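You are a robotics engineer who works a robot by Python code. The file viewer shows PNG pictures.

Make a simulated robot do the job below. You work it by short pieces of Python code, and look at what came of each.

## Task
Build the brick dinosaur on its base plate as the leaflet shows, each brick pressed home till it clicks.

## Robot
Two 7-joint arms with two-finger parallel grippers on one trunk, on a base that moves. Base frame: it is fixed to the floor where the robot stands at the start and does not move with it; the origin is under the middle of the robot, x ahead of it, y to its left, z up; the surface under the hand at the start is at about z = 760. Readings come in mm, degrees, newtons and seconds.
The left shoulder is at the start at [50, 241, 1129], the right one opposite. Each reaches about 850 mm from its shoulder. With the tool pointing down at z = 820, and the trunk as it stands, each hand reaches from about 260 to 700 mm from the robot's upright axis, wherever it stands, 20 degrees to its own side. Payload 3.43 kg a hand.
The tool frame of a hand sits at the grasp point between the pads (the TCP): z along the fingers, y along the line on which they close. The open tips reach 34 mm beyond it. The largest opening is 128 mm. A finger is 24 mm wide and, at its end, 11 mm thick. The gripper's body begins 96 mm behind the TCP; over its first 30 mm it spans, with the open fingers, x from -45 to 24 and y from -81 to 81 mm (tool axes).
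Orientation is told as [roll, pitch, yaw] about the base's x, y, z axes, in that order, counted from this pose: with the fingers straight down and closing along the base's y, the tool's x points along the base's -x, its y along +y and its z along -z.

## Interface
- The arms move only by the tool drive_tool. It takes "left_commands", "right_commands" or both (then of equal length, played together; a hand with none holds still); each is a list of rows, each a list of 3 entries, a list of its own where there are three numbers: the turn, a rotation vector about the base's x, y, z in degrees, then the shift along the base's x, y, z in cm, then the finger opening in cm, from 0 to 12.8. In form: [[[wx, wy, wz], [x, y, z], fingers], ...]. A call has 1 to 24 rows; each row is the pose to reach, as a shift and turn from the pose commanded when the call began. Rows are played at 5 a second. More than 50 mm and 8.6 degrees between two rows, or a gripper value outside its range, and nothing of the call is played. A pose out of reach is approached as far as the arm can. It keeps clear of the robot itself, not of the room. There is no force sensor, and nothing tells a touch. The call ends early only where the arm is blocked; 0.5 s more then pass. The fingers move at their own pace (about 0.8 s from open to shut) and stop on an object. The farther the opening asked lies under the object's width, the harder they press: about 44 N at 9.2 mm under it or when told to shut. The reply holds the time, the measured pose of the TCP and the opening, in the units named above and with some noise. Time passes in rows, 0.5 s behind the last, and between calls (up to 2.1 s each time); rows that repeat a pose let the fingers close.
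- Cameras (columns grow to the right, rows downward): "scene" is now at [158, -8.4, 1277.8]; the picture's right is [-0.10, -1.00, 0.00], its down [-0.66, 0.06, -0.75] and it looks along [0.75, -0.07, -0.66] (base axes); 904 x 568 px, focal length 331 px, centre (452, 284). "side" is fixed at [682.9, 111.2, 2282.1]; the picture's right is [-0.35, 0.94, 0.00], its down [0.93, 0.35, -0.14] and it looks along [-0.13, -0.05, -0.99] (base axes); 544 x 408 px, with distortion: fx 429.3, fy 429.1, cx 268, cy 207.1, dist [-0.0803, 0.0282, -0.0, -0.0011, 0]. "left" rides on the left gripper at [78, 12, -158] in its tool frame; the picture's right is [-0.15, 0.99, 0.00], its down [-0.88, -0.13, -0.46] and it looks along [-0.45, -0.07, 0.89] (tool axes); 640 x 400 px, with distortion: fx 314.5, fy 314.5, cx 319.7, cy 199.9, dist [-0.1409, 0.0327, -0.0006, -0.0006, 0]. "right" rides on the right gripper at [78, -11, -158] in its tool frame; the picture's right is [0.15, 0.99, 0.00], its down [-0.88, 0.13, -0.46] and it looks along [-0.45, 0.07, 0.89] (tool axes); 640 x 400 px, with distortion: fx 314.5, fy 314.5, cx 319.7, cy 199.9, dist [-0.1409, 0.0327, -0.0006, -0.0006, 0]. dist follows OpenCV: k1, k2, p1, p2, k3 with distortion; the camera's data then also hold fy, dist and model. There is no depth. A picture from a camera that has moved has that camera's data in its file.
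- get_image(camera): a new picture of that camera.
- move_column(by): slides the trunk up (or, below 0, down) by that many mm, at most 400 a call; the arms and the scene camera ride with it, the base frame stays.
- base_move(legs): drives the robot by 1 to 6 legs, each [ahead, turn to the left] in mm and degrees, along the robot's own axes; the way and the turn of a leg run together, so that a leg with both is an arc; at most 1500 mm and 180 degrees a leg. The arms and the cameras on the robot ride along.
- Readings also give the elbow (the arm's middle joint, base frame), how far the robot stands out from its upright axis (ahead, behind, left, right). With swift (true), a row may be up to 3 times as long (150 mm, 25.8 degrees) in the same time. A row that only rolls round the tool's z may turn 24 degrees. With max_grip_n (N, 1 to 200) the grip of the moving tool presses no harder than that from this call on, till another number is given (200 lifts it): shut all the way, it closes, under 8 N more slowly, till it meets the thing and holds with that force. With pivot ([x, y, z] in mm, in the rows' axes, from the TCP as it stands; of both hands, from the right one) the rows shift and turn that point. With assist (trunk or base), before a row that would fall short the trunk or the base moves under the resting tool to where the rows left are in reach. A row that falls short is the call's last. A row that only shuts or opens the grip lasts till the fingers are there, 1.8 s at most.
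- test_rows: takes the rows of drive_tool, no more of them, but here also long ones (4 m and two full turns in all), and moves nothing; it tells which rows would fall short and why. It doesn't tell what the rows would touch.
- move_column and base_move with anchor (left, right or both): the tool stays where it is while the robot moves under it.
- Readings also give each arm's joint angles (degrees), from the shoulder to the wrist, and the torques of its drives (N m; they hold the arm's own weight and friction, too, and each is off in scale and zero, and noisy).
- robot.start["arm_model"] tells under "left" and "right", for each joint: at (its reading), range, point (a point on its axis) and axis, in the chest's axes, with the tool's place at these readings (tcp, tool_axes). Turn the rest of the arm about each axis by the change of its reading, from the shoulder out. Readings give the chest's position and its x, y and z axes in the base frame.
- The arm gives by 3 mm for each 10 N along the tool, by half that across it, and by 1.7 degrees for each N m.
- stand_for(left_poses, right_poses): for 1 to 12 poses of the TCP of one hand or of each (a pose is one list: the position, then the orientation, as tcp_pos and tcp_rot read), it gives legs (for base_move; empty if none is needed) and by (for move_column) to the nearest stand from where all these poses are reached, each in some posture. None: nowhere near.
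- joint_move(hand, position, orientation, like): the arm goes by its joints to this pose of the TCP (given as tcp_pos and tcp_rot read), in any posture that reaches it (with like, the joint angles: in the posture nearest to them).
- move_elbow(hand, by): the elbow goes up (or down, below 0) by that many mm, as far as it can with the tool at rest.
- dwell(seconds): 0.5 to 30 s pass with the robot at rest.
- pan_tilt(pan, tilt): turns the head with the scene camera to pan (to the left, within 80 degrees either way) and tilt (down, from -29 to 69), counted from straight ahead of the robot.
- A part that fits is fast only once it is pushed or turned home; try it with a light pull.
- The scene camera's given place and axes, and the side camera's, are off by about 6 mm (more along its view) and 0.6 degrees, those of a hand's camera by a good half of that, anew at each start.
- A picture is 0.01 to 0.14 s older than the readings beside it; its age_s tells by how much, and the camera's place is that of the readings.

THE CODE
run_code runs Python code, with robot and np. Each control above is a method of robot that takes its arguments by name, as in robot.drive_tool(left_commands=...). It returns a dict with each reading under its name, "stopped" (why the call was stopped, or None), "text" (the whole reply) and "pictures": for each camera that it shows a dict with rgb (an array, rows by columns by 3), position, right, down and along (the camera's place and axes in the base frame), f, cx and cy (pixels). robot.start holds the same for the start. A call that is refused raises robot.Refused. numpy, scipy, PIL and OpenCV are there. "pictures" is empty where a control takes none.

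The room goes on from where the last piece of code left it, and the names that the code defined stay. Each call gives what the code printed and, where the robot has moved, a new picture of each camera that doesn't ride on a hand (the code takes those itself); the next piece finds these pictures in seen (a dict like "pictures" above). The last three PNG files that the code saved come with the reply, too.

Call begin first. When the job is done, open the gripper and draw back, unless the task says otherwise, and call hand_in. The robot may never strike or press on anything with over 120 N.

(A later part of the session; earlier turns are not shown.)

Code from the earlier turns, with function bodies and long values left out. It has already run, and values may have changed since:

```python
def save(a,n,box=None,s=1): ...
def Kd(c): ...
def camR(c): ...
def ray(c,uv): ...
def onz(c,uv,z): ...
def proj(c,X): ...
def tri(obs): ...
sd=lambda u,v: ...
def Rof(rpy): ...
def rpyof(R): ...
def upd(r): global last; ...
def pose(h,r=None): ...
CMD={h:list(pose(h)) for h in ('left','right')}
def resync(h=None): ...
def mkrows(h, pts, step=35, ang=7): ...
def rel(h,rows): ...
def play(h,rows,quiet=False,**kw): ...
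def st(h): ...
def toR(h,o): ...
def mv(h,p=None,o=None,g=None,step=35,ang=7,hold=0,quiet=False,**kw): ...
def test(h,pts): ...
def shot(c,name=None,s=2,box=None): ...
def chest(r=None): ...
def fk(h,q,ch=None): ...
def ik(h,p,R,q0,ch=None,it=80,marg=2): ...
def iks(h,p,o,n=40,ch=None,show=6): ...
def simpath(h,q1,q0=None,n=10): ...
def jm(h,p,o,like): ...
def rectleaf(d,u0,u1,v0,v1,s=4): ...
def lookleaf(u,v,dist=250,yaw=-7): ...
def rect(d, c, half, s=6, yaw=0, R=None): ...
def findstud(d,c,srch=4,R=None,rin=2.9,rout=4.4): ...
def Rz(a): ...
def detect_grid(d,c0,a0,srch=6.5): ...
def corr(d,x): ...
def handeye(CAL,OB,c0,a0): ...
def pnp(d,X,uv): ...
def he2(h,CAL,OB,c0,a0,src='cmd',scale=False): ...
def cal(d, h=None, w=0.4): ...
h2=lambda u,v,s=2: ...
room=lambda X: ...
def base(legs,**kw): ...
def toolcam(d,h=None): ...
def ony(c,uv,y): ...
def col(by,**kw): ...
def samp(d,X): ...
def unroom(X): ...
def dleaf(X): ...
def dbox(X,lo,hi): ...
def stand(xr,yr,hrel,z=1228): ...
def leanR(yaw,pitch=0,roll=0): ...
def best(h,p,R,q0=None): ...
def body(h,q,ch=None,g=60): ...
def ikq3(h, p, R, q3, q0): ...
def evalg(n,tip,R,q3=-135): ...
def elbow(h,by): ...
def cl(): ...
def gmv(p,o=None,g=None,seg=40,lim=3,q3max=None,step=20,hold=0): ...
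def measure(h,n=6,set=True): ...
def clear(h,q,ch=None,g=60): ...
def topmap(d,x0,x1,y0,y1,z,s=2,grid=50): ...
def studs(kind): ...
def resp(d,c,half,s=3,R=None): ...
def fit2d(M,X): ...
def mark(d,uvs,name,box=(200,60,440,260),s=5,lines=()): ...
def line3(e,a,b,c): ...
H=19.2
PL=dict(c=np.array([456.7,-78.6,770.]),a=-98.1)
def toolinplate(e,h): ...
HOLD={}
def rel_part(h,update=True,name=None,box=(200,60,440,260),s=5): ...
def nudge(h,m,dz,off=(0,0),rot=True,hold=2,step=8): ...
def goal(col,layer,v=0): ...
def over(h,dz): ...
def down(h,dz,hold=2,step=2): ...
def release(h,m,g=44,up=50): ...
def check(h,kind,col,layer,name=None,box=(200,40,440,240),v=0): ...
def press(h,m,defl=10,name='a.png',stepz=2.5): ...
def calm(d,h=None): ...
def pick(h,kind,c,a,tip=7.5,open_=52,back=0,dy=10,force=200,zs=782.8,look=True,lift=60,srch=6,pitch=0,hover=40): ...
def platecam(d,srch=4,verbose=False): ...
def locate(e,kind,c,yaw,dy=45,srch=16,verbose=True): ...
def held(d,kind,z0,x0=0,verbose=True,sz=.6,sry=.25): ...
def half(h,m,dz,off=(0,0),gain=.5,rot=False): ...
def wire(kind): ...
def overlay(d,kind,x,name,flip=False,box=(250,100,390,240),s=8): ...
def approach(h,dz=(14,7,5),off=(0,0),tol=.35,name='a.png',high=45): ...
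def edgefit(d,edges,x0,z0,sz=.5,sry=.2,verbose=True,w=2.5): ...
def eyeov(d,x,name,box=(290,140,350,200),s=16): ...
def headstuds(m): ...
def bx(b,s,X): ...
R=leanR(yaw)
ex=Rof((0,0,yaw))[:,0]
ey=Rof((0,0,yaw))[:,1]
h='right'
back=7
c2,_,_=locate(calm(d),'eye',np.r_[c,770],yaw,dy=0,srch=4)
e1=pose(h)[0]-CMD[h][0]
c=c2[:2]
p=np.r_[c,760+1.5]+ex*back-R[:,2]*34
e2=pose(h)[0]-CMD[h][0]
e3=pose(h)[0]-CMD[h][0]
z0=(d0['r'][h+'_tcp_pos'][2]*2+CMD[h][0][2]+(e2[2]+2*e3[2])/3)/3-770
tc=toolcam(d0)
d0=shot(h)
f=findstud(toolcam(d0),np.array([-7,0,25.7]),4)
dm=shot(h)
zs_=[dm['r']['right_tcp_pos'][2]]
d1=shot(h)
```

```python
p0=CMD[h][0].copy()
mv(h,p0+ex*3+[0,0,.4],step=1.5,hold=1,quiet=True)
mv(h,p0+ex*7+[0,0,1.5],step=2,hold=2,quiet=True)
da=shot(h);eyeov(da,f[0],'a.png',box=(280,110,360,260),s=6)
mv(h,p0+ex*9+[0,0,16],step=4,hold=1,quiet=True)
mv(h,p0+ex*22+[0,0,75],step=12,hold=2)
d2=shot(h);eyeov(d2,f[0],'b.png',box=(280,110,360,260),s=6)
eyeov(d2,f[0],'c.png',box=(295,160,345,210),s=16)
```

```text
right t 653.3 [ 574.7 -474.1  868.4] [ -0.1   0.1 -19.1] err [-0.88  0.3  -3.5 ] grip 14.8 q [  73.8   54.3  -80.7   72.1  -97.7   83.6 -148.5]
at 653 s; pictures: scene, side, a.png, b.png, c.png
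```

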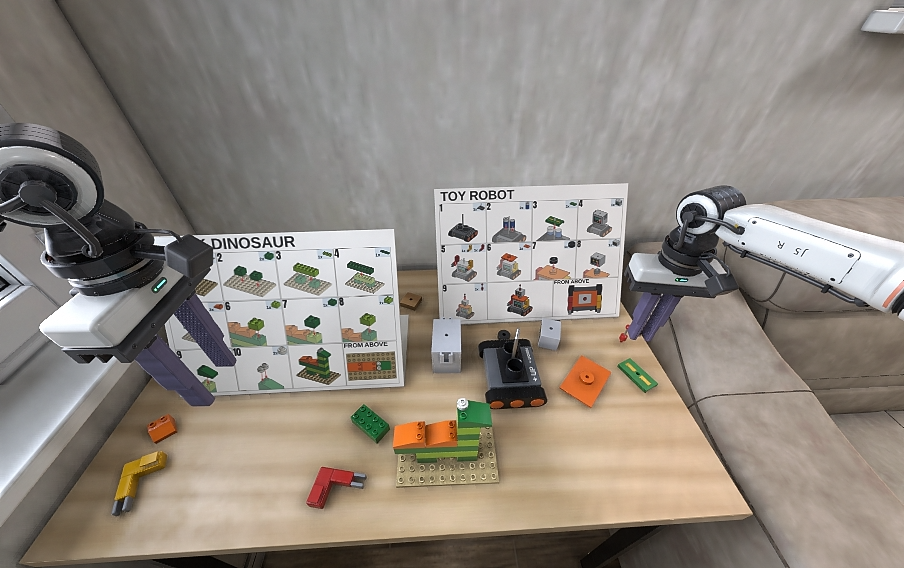

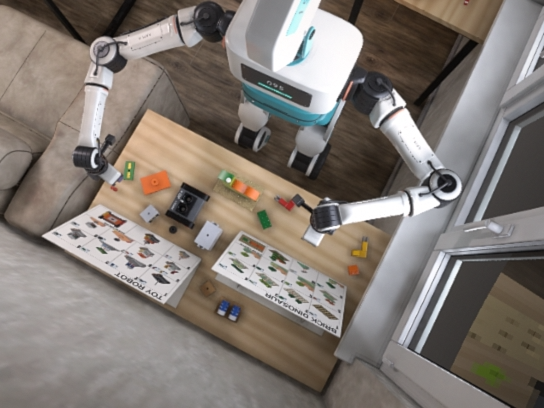

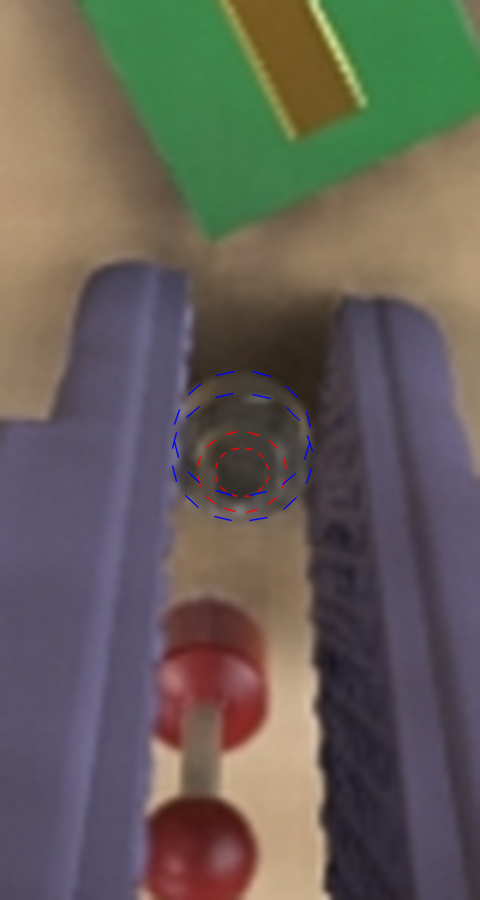

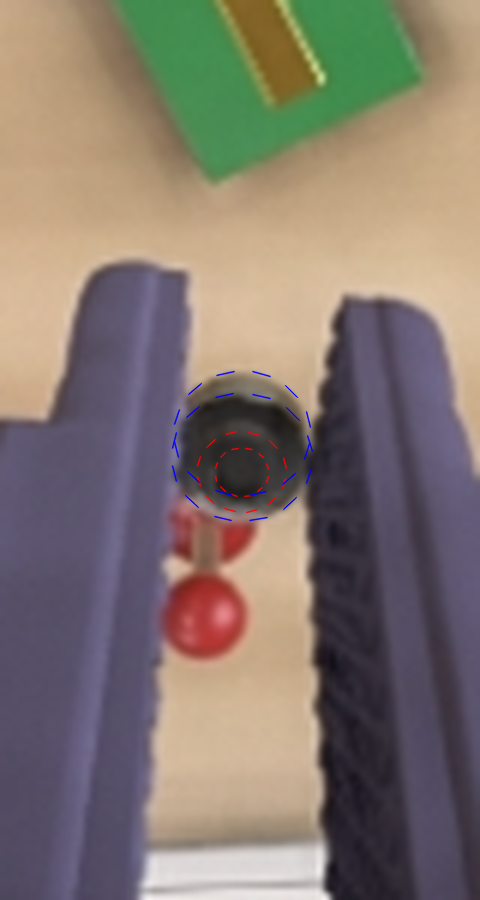

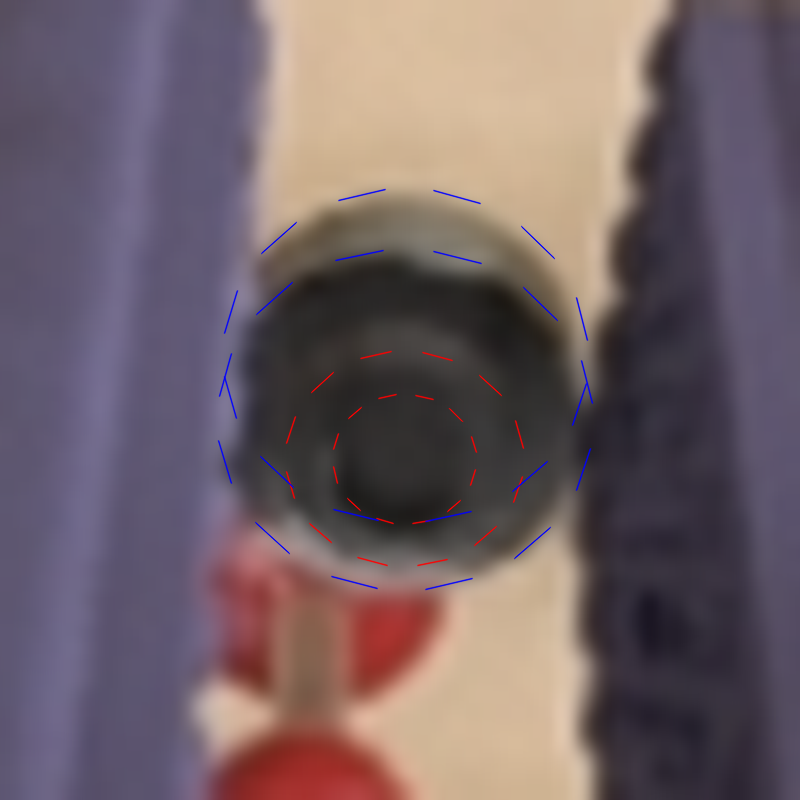

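```python
HOLD['right']=dict(kind='eye',z0=24.8,x0=-6.4,rel=90,goal=goal(6,7,-8),fixed=np.array([-6.4,.15,24.8,0,0,0]),H=6.4)
print(HOLD['right']['goal'],PL)
mv(h,[540,-455,1000],quiet=True)
pp,RR=over(h,55);print(pp)
mv(h,[470,-300,1000],RR,quiet=True)
mv(h,np.r_[pp[:2],1000],RR,quiet=True)
mv(h,pp-[0,0,25],RR,step=15,hold=2)
m=rel_part(h,name='a.png');headstuds(m)
```

```text
[ 24.   -8.  130.8] {'c': array([459.72, -75.85, 770.  ]), 'a': np.float64(-98.72485237884923)}
[441.85 -97.39 990.6 ]
right t 658.6 [439.9 -98.3 964.6] [ 0.2 -0.1 -8.6] err [-1.95 -0.91 -1.  ] grip 14.8 q [ 84.1  23.5 -83.2 113.9 -93.2  96.1 -86.5]
n 19 rms 0.10 | bottom err [-0.37 -1.24 28.54] rot [ 0.19 -0.05 -0.2 ] | hand [-6.4   0.15 24.8   0.    0.    0.  ] | tcp z 964.12 cmd 965.60 meas 964.6 | plate [460.84 -76.21] -98.53
head studs [(array([-0.61, -0.32]), 0.64), None]
at 659 s; pictures: scene, side, a.png
```

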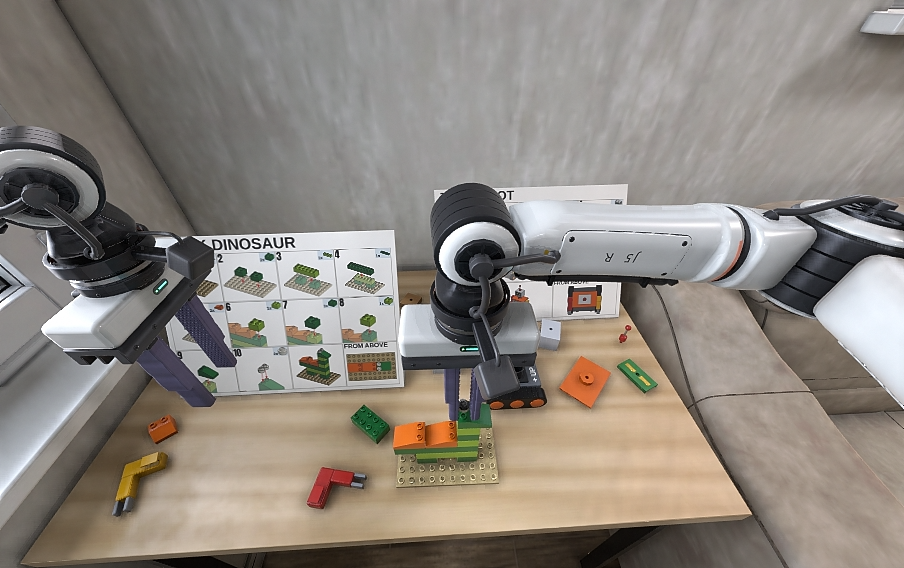

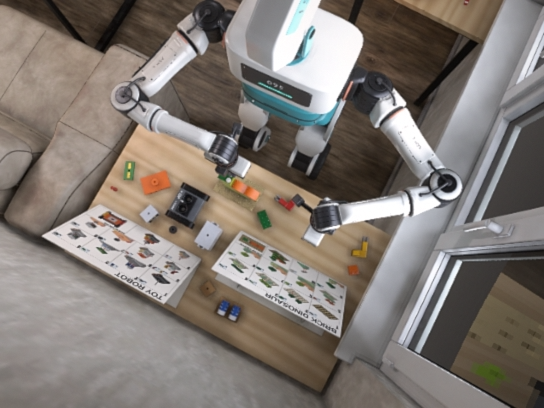

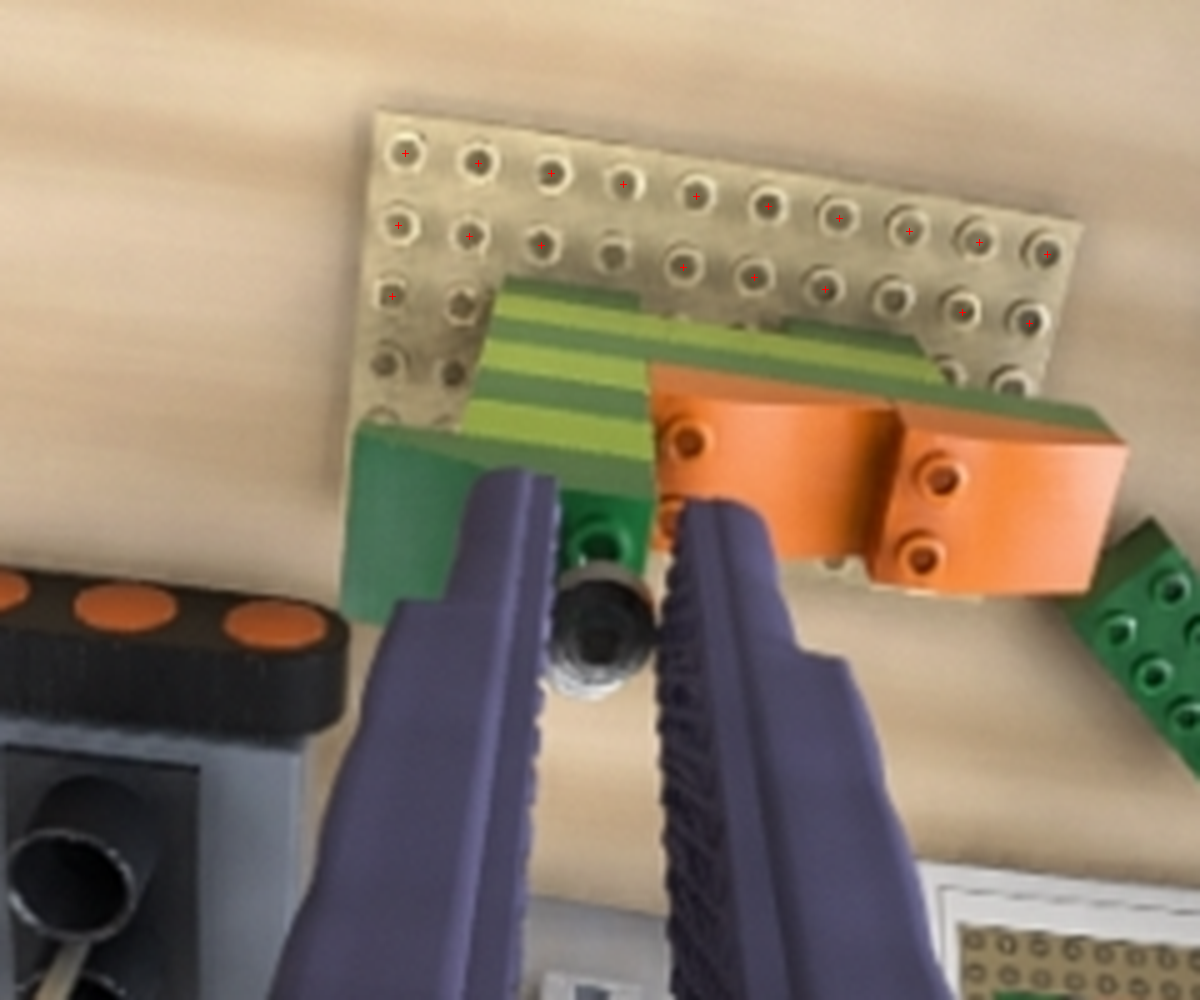

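```python
off=np.array([0,-.9])
half(h,m,14,off,gain=1,rot=False);m=rel_part(h)
half(h,m,8,off,gain=.7);m=rel_part(h,name='a.png')
for i in range(3):
    if np.abs(m['err'][:2]-off).max()<.45: break
    half(h,m,8,off,gain=.55);m=rel_part(h,name='a.png')
eyeov(m['d'],HOLD[h]['fixed'],'b.png',box=(295,160,345,220),s=14)
```

```text
n 20 rms 0.09 | bottom err [ 1.02  0.07 13.6 ] rot [ 0.22  0.17 -0.19] | hand [-6.4   0.15 24.8   0.    0.    0.  ] | tcp z 949.18 cmd 951.06 meas 948.5 | plate [460.04 -75.05] -98.54
n 21 rms 0.10 | bottom err [-0.46  0.07  7.94] rot [ 0.19  0.1  -0.17] | hand [-6.4   0.15 24.8   0.    0.    0.  ] | tcp z 943.51 cmd 945.46 meas 944.0 | plate [459.26 -75.72] -98.56
n 19 rms 0.09 | bottom err [-0.29 -0.71  7.88] rot [ 0.1   0.22 -0.14] | hand [-6.4   0.15 24.8   0.    0.    0.  ] | tcp z 943.47 cmd 945.52 meas 944.4 | plate [459.5  -75.84] -98.58
at 661 s; pictures: scene, side, a.png, b.png
```

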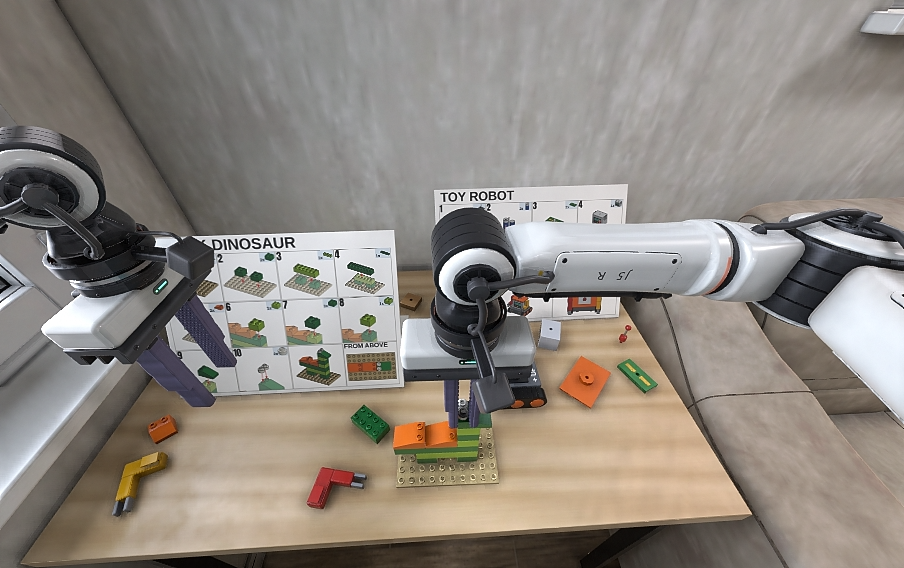

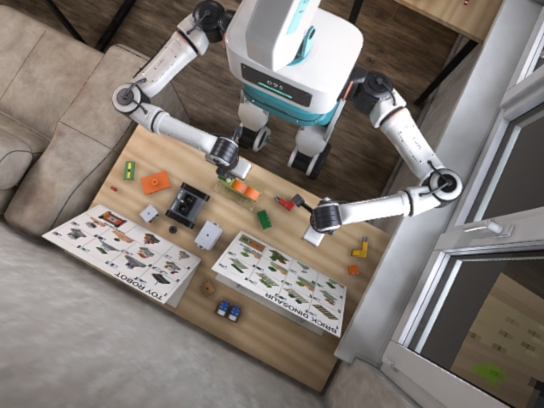

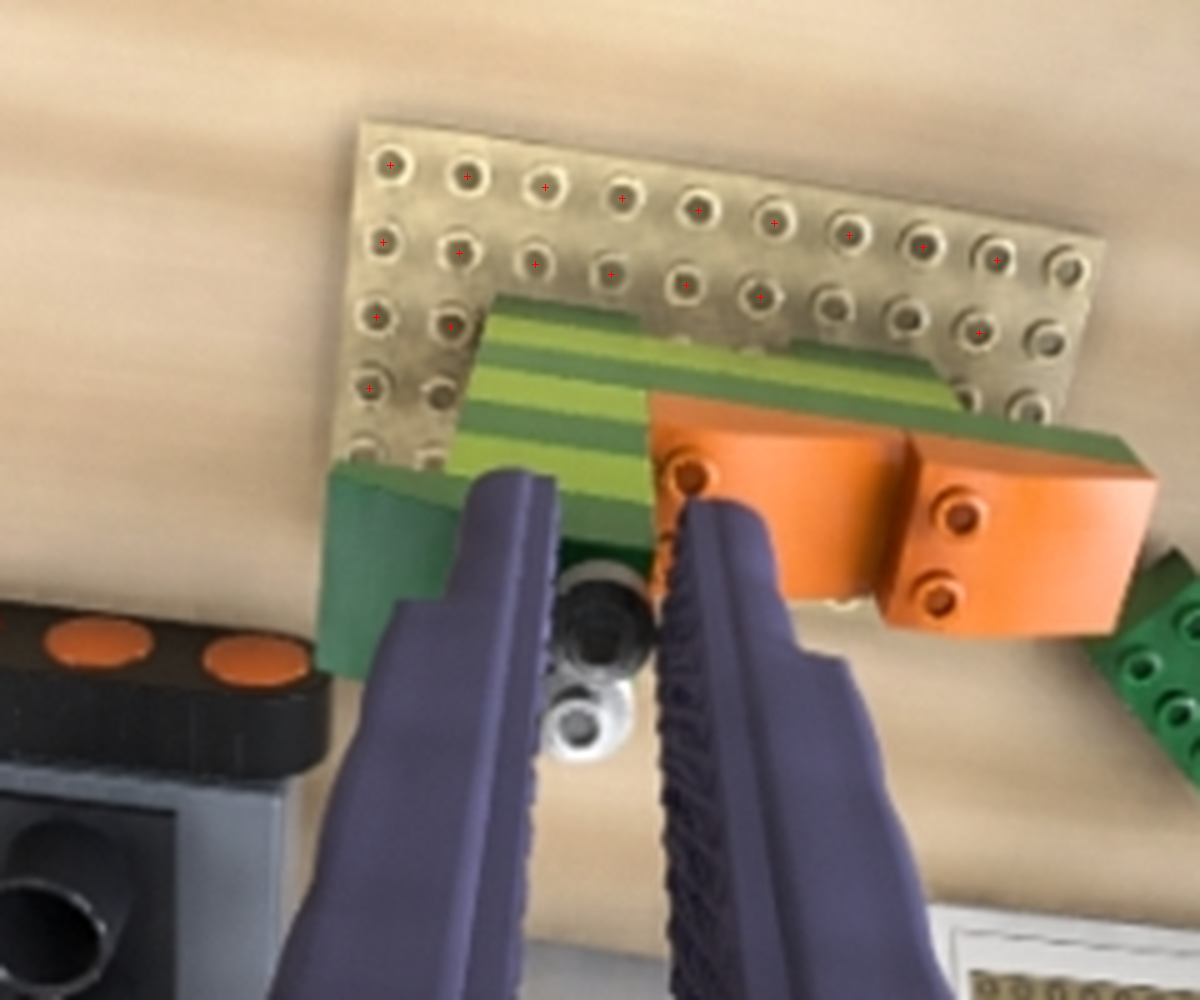

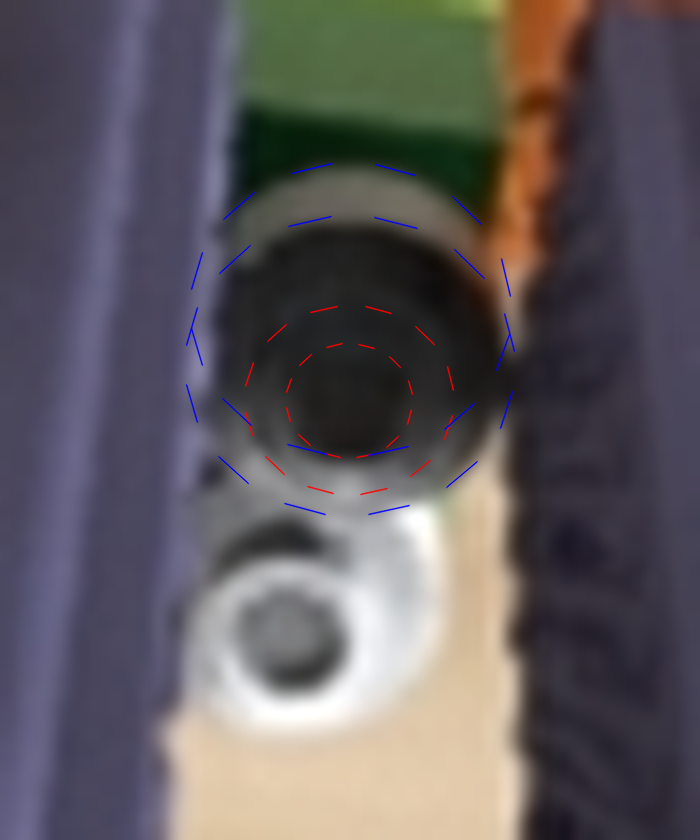

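```python
def ref(m):
    c0=np.array([24,8,7*H+6.4]);f=findstud(m['e'],c0,2.5);print('  eye1 stud',None if f[0] is None else ((f[0]-c0)[:2].round(2),round(float(f[2]),2)))
ref(m)
Rp=Rz(PL['a'])
mv(h,CMD[h][0]+Rp@[0,-.2,-1.6],step=1,hold=2,quiet=True);m=rel_part(h,update=False);ref(m)
mv(h,CMD[h][0]+Rp@np.r_[-(m['err'][:2]-[0,-.5])*.5,4.7-m['err'][2]],step=1,hold=2,quiet=True);m=rel_part(h,update=False,name='a.png');ref(m)
```

```text
eye1 stud (array([-0.02,  0.46]), 0.66)
n 22 rms 0.10 | bottom err [ 0.28 -0.65  6.43] rot [ 0.1   0.2  -0.17] | hand [-6.4   0.15 24.8   0.    0.    0.  ] | tcp z 942.02 cmd 943.92 meas 942.0 | plate [459.32 -75.23] -98.55
  eye1 stud (array([0.01, 0.23]), 0.64)
n 20 rms 0.10 | bottom err [ 0.27 -0.76  5.45] rot [ 0.14  0.23 -0.15] | hand [-6.4   0.15 24.8   0.    0.    0.  ] | tcp z 941.04 cmd 942.19 meas 942.0 | plate [459.53 -75.13] -98.57
  eye1 stud (array([-0.03,  0.28]), 0.65)
at 663 s; pictures: scene, side, a.png
```

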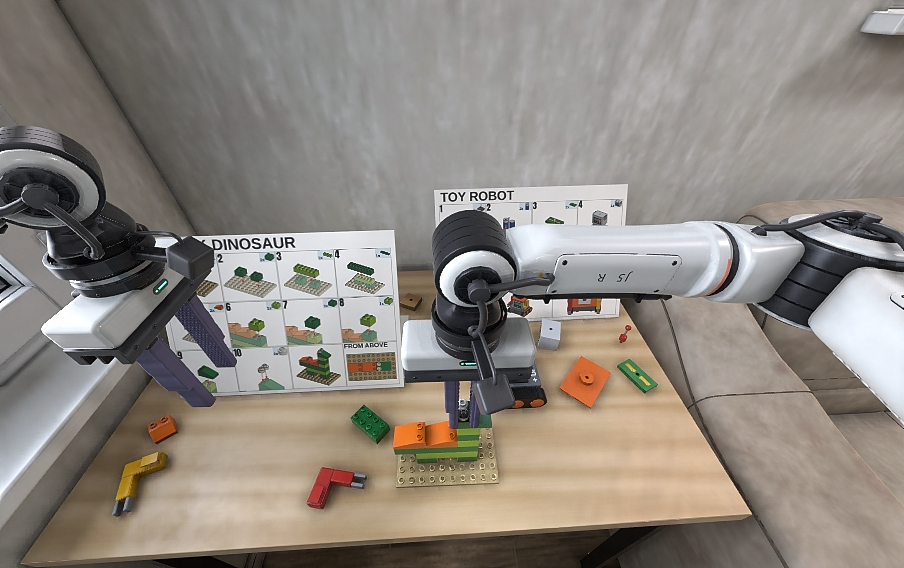

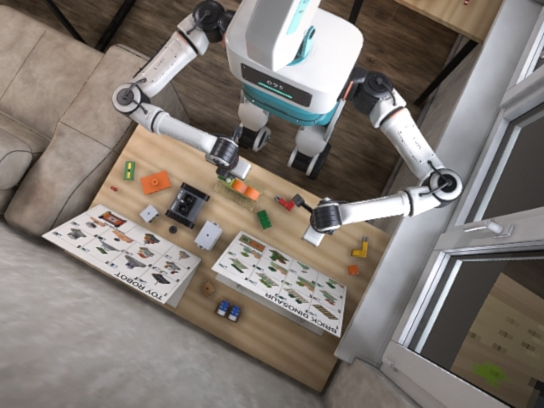

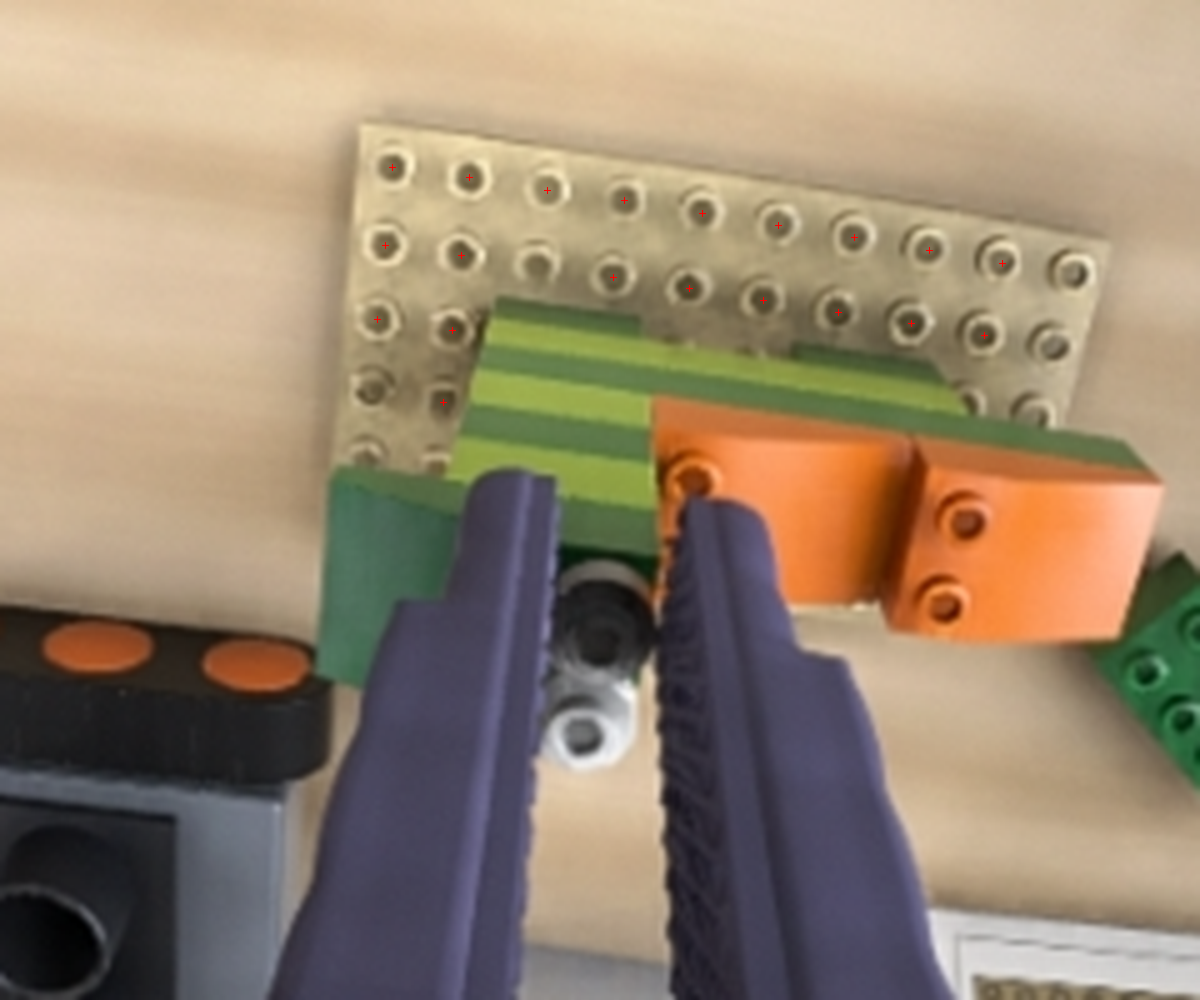

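```python
mv(h,CMD[h][0]+Rp@[-.15,.3,-1.2],step=1,hold=2,quiet=True);m=rel_part(h,update=False);ref(m)
mv(h,CMD[h][0]+Rp@np.r_[-(m['err'][:2]-[0,-.1])*.5,-1.2],step=1,hold=2,quiet=True);m=rel_part(h,update=False,name='a.png');ref(m)
```

```text
n 22 rms 0.12 | bottom err [ 0.12 -0.49  3.92] rot [ 0.16  0.06 -0.15] | hand [-6.4   0.15 24.8   0.    0.    0.  ] | tcp z 939.50 cmd 940.99 meas 940.4 | plate [459.56 -75.14] -98.57
  eye1 stud (array([-0.34,  0.39]), 0.66)
n 21 rms 0.10 | bottom err [ 0.1  -0.46  3.58] rot [ 0.15  0.06 -0.14] | hand [-6.4   0.15 24.8   0.    0.    0.  ] | tcp z 939.16 cmd 939.79 meas 940.2 | plate [459.73 -75.13] -98.58
  eye1 stud (array([-0.35,  0.26]), 0.65)
at 665 s; pictures: scene, side, a.png
```

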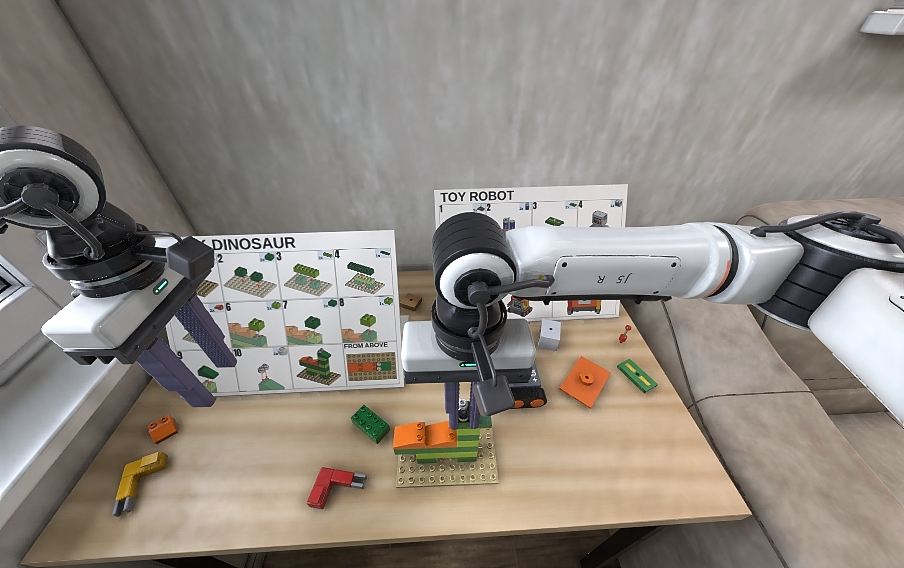

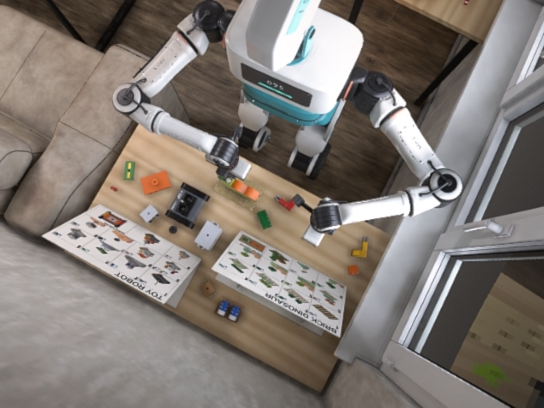

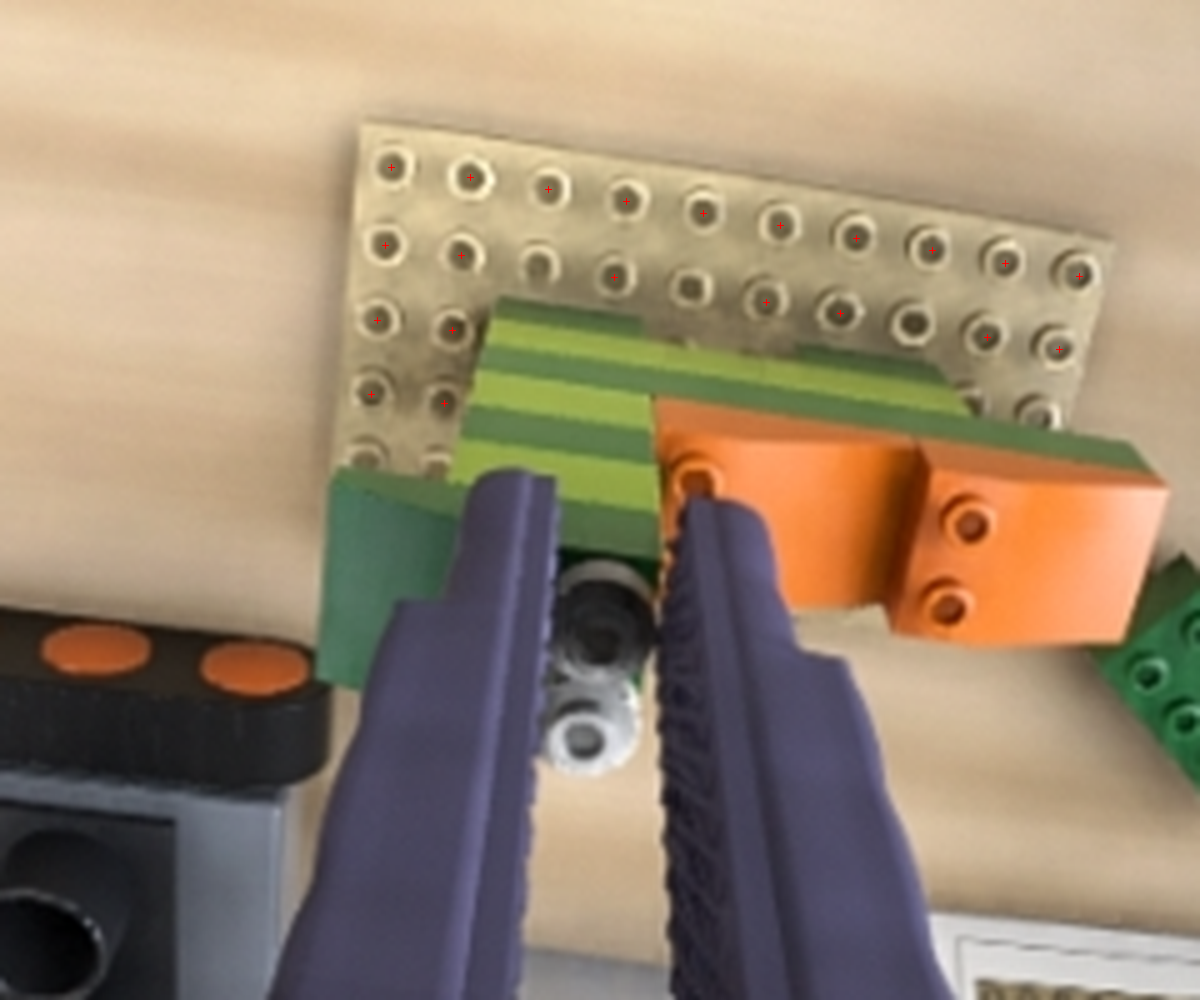

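```python
mv(h,CMD[h][0]+Rp@[-.1,.6,-.3],step=1,hold=2,quiet=True);m=rel_part(h,update=False,name='a.png');ref(m)
```

```text
n 22 rms 0.11 | bottom err [-0.04 -0.72  3.17] rot [ 0.22 -0.02 -0.14] | hand [-6.4   0.15 24.8   0.    0.    0.  ] | tcp z 938.74 cmd 939.49 meas 939.2 | plate [460.58 -75.29] -98.58
  eye1 stud (array([-0.51,  0.32]), 0.66)
at 665 s; pictures: scene, side, a.png
```

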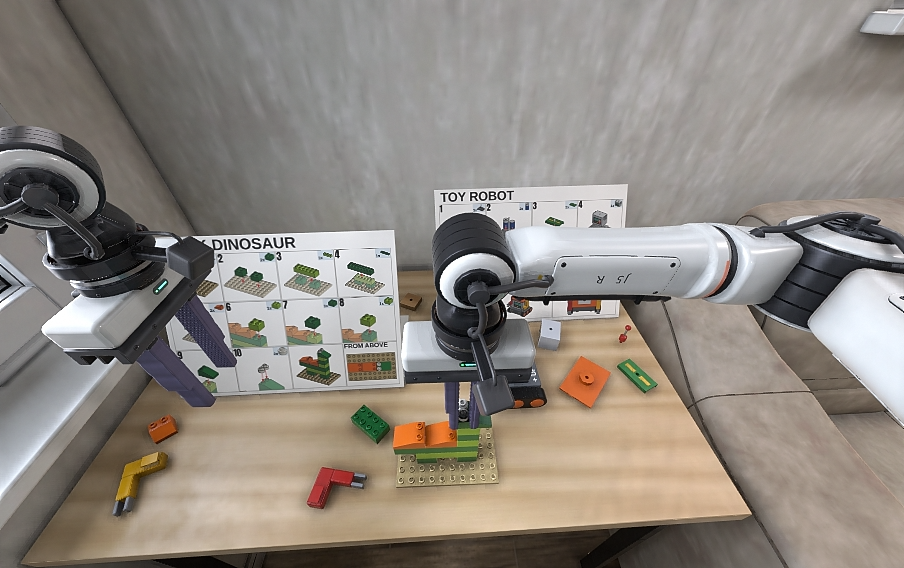

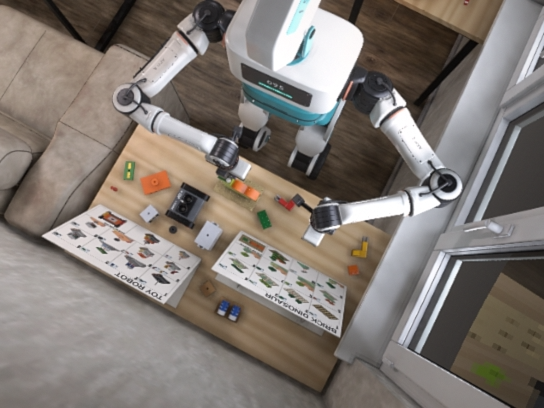

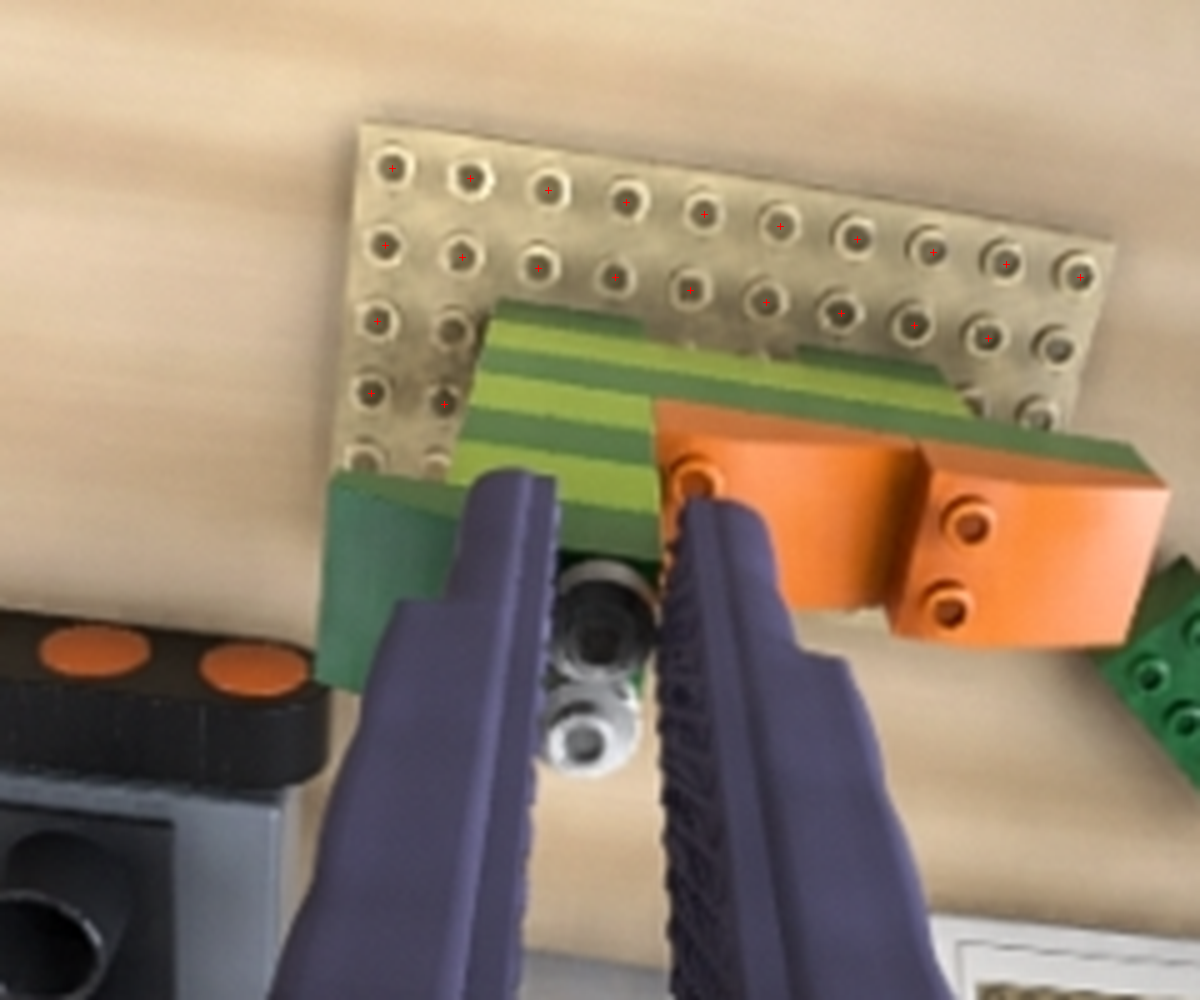

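```python
mv(h,CMD[h][0]+Rp@[0,.2,-1.3],step=1,hold=2,quiet=True);m=rel_part(h,update=False,name='a.png');ref(m)
```

```text
n 22 rms 0.11 | bottom err [ 0.38 -0.44  2.12] rot [ 0.13  0.17 -0.1 ] | hand [-6.4   0.15 24.8   0.    0.    0.  ] | tcp z 937.70 cmd 938.19 meas 937.3 | plate [460.57 -74.88] -98.63
  eye1 stud (array([-0.1 ,  0.39]), 0.69)
at 666 s; pictures: scene, side, a.png
```

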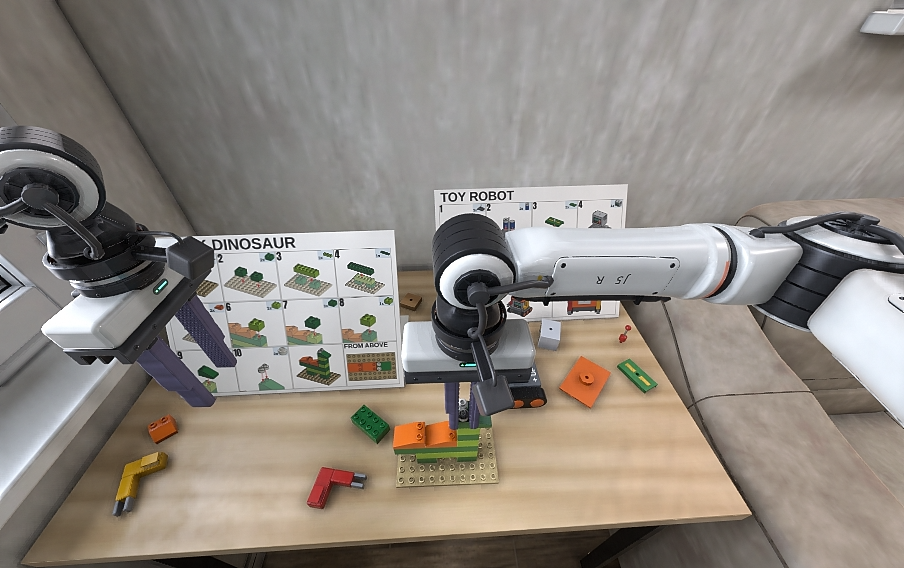

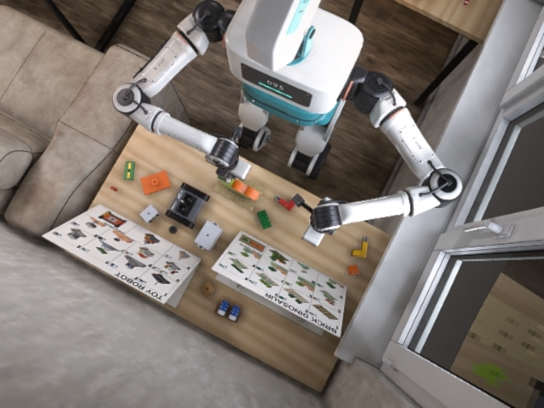

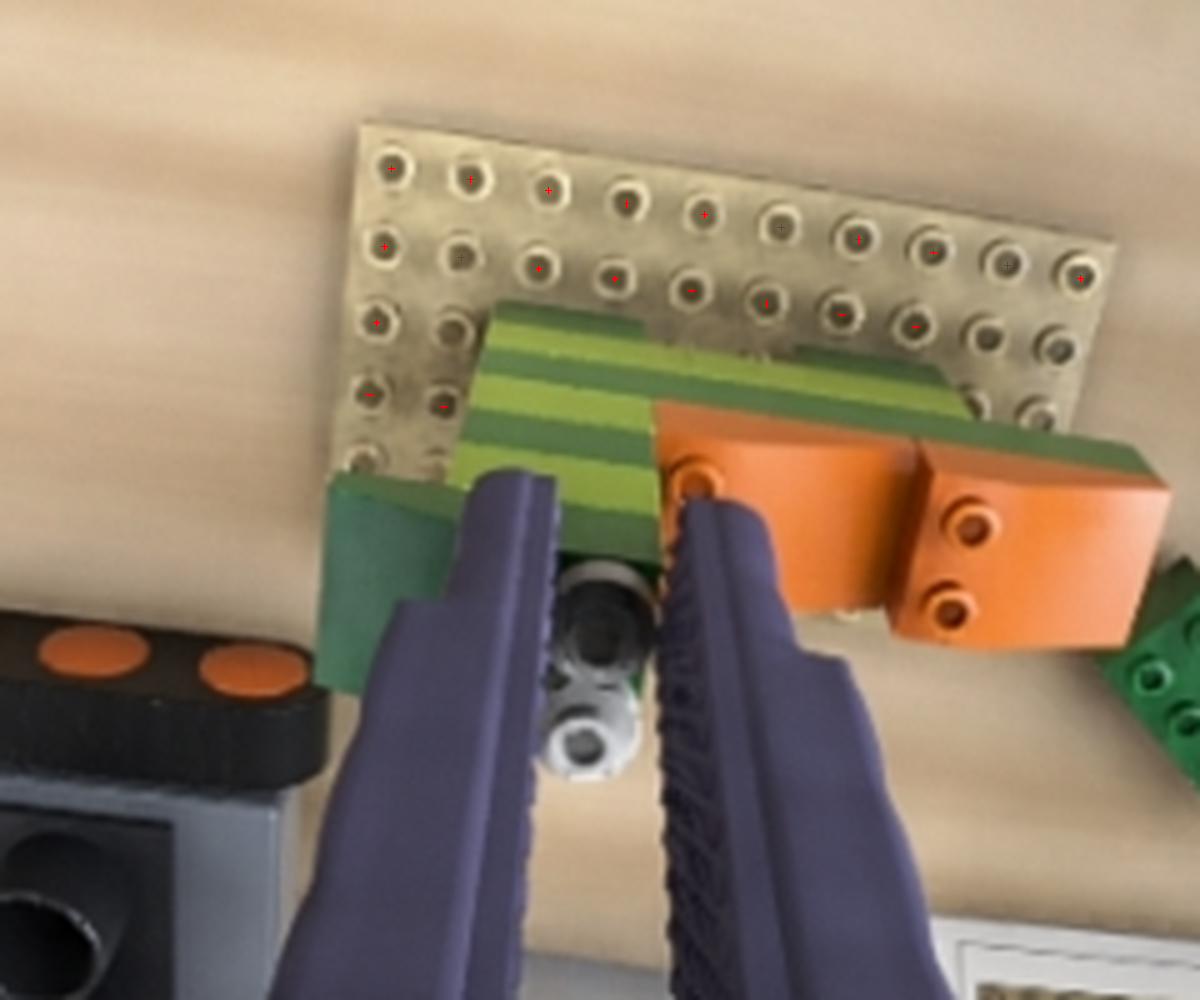

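```python
m=press(h,m,defl=4.5,name='a.png',stepz=1.8);ref(m)
```

```text
n 21 rms 0.10 | bottom err [ 0.23 -0.46  1.11] rot [ 0.14  0.11 -0.17] | hand [-6.4   0.15 24.8   0.    0.    0.  ] | tcp z 936.69 cmd 936.39 meas 936.7 | plate [460.54 -75.01] -98.56
n 22 rms 0.10 | bottom err [ 0.11 -0.33  1.04] rot [ 0.12  0.05 -0.18] | hand [-6.4   0.15 24.8   0.    0.    0.  ] | tcp z 936.62 cmd 934.59 meas 936.7 | plate [460.4  -75.11] -98.55
n 21 rms 0.09 | bottom err [-0.13 -0.37  1.01] rot [ 0.27 -0.03 -0.21] | hand [-6.4   0.15 24.8   0.    0.    0.  ] | tcp z 936.58 cmd 932.79 meas 936.6 | plate [460.39 -75.35] -98.52
deflection 4.3 [ 7.35 -0.57  3.34 -0.6  -0.38 -0.24 -0.02]
  eye1 stud (array([-0.61,  0.58]), 0.66)
at 668 s; pictures: scene, side, a.png
```

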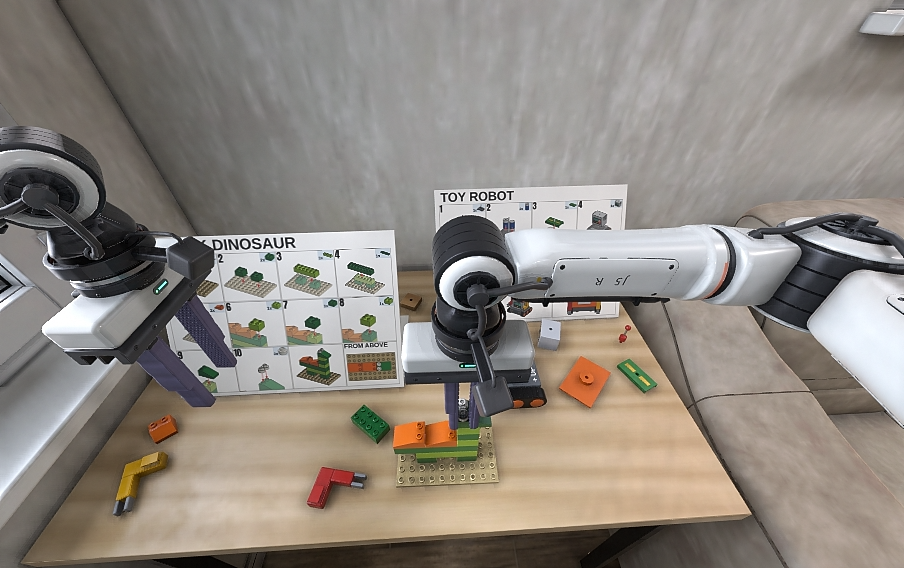

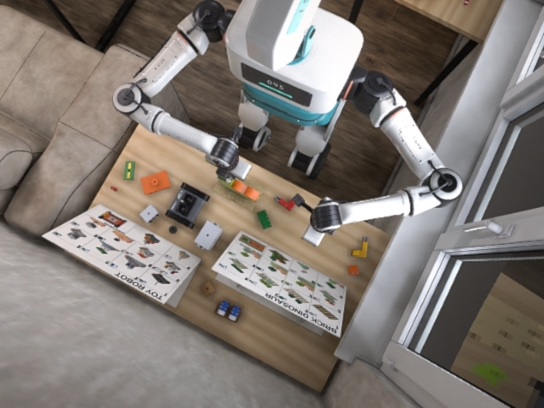

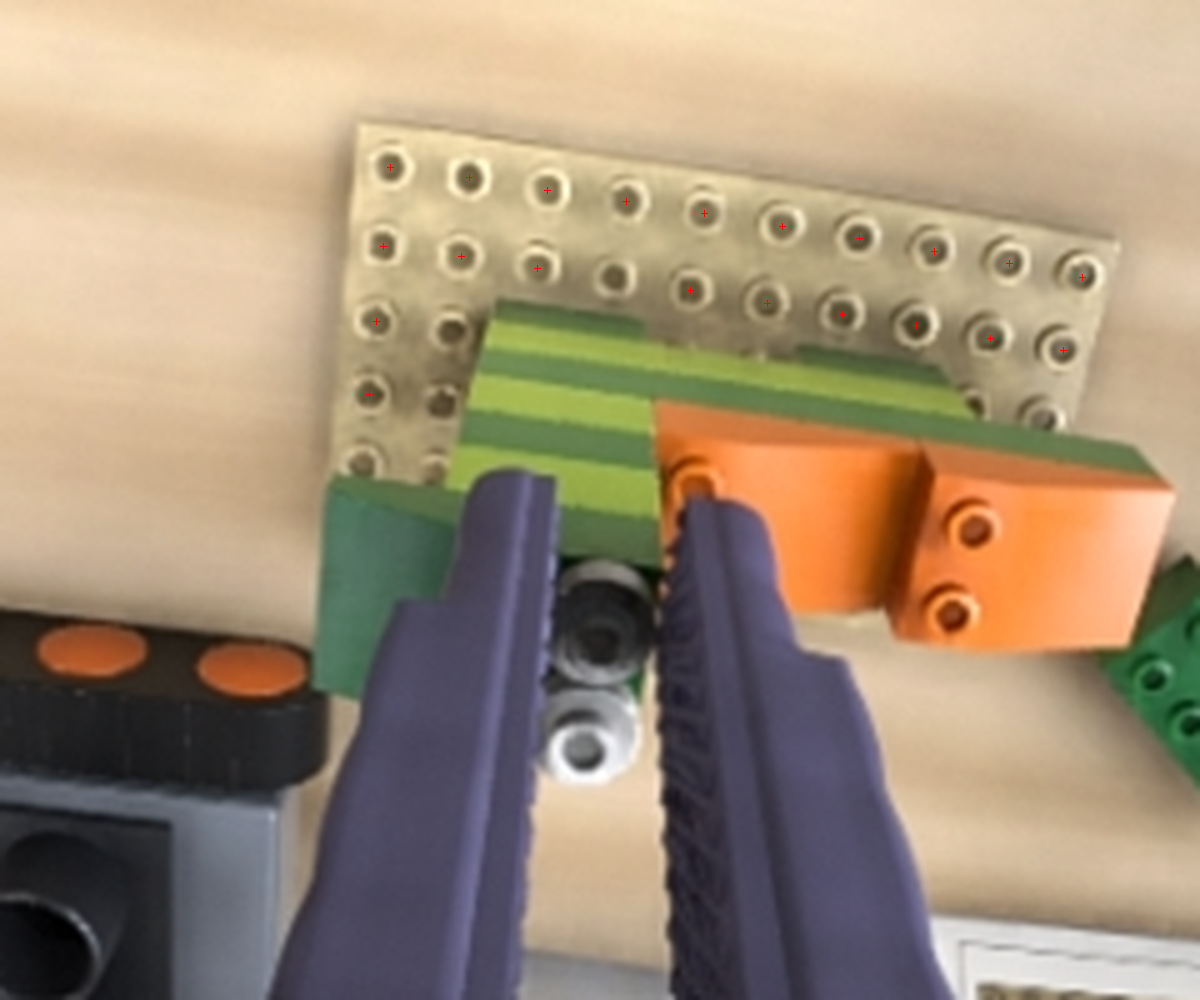

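```python
down(h,2);m=rel_part(h,update=False,name='a.png');ref(m)
release(h,m,g=28,up=30)
mv(h,g=60,hold=2,quiet=True)
d=shot(h);e=platecam(d)
for v in(-8,8):
    c0=np.array([24,v,7*H+6.4]);f=findstud(e,c0,2.5);print(v,(f[0]-c0).round(2),f[2],((c0-e['position'])/(c0-e['position'])[2])[:2])
save(d['rgb'],'b.png',(260,110,380,220),9)
```

```text
n 21 rms 0.09 | bottom err [0.19 0.31 0.06] rot [ 0.16  0.16 -0.17] | hand [-6.4   0.15 24.8   0.    0.    0.  ] | tcp z 935.64 cmd 930.79 meas 936.3 | plate [459.78 -74.94] -98.56
  eye1 stud (array([-0.15,  0.97]), 0.66)
-8 [-0.24  0.82  0.  ] 0.75948685 [ 0.06 -0.41]
8 [-0.25  0.69  0.  ] 0.81377786 [ 0.06 -0.48]
at 674 s; pictures: scene, side, a.png, b.png
```

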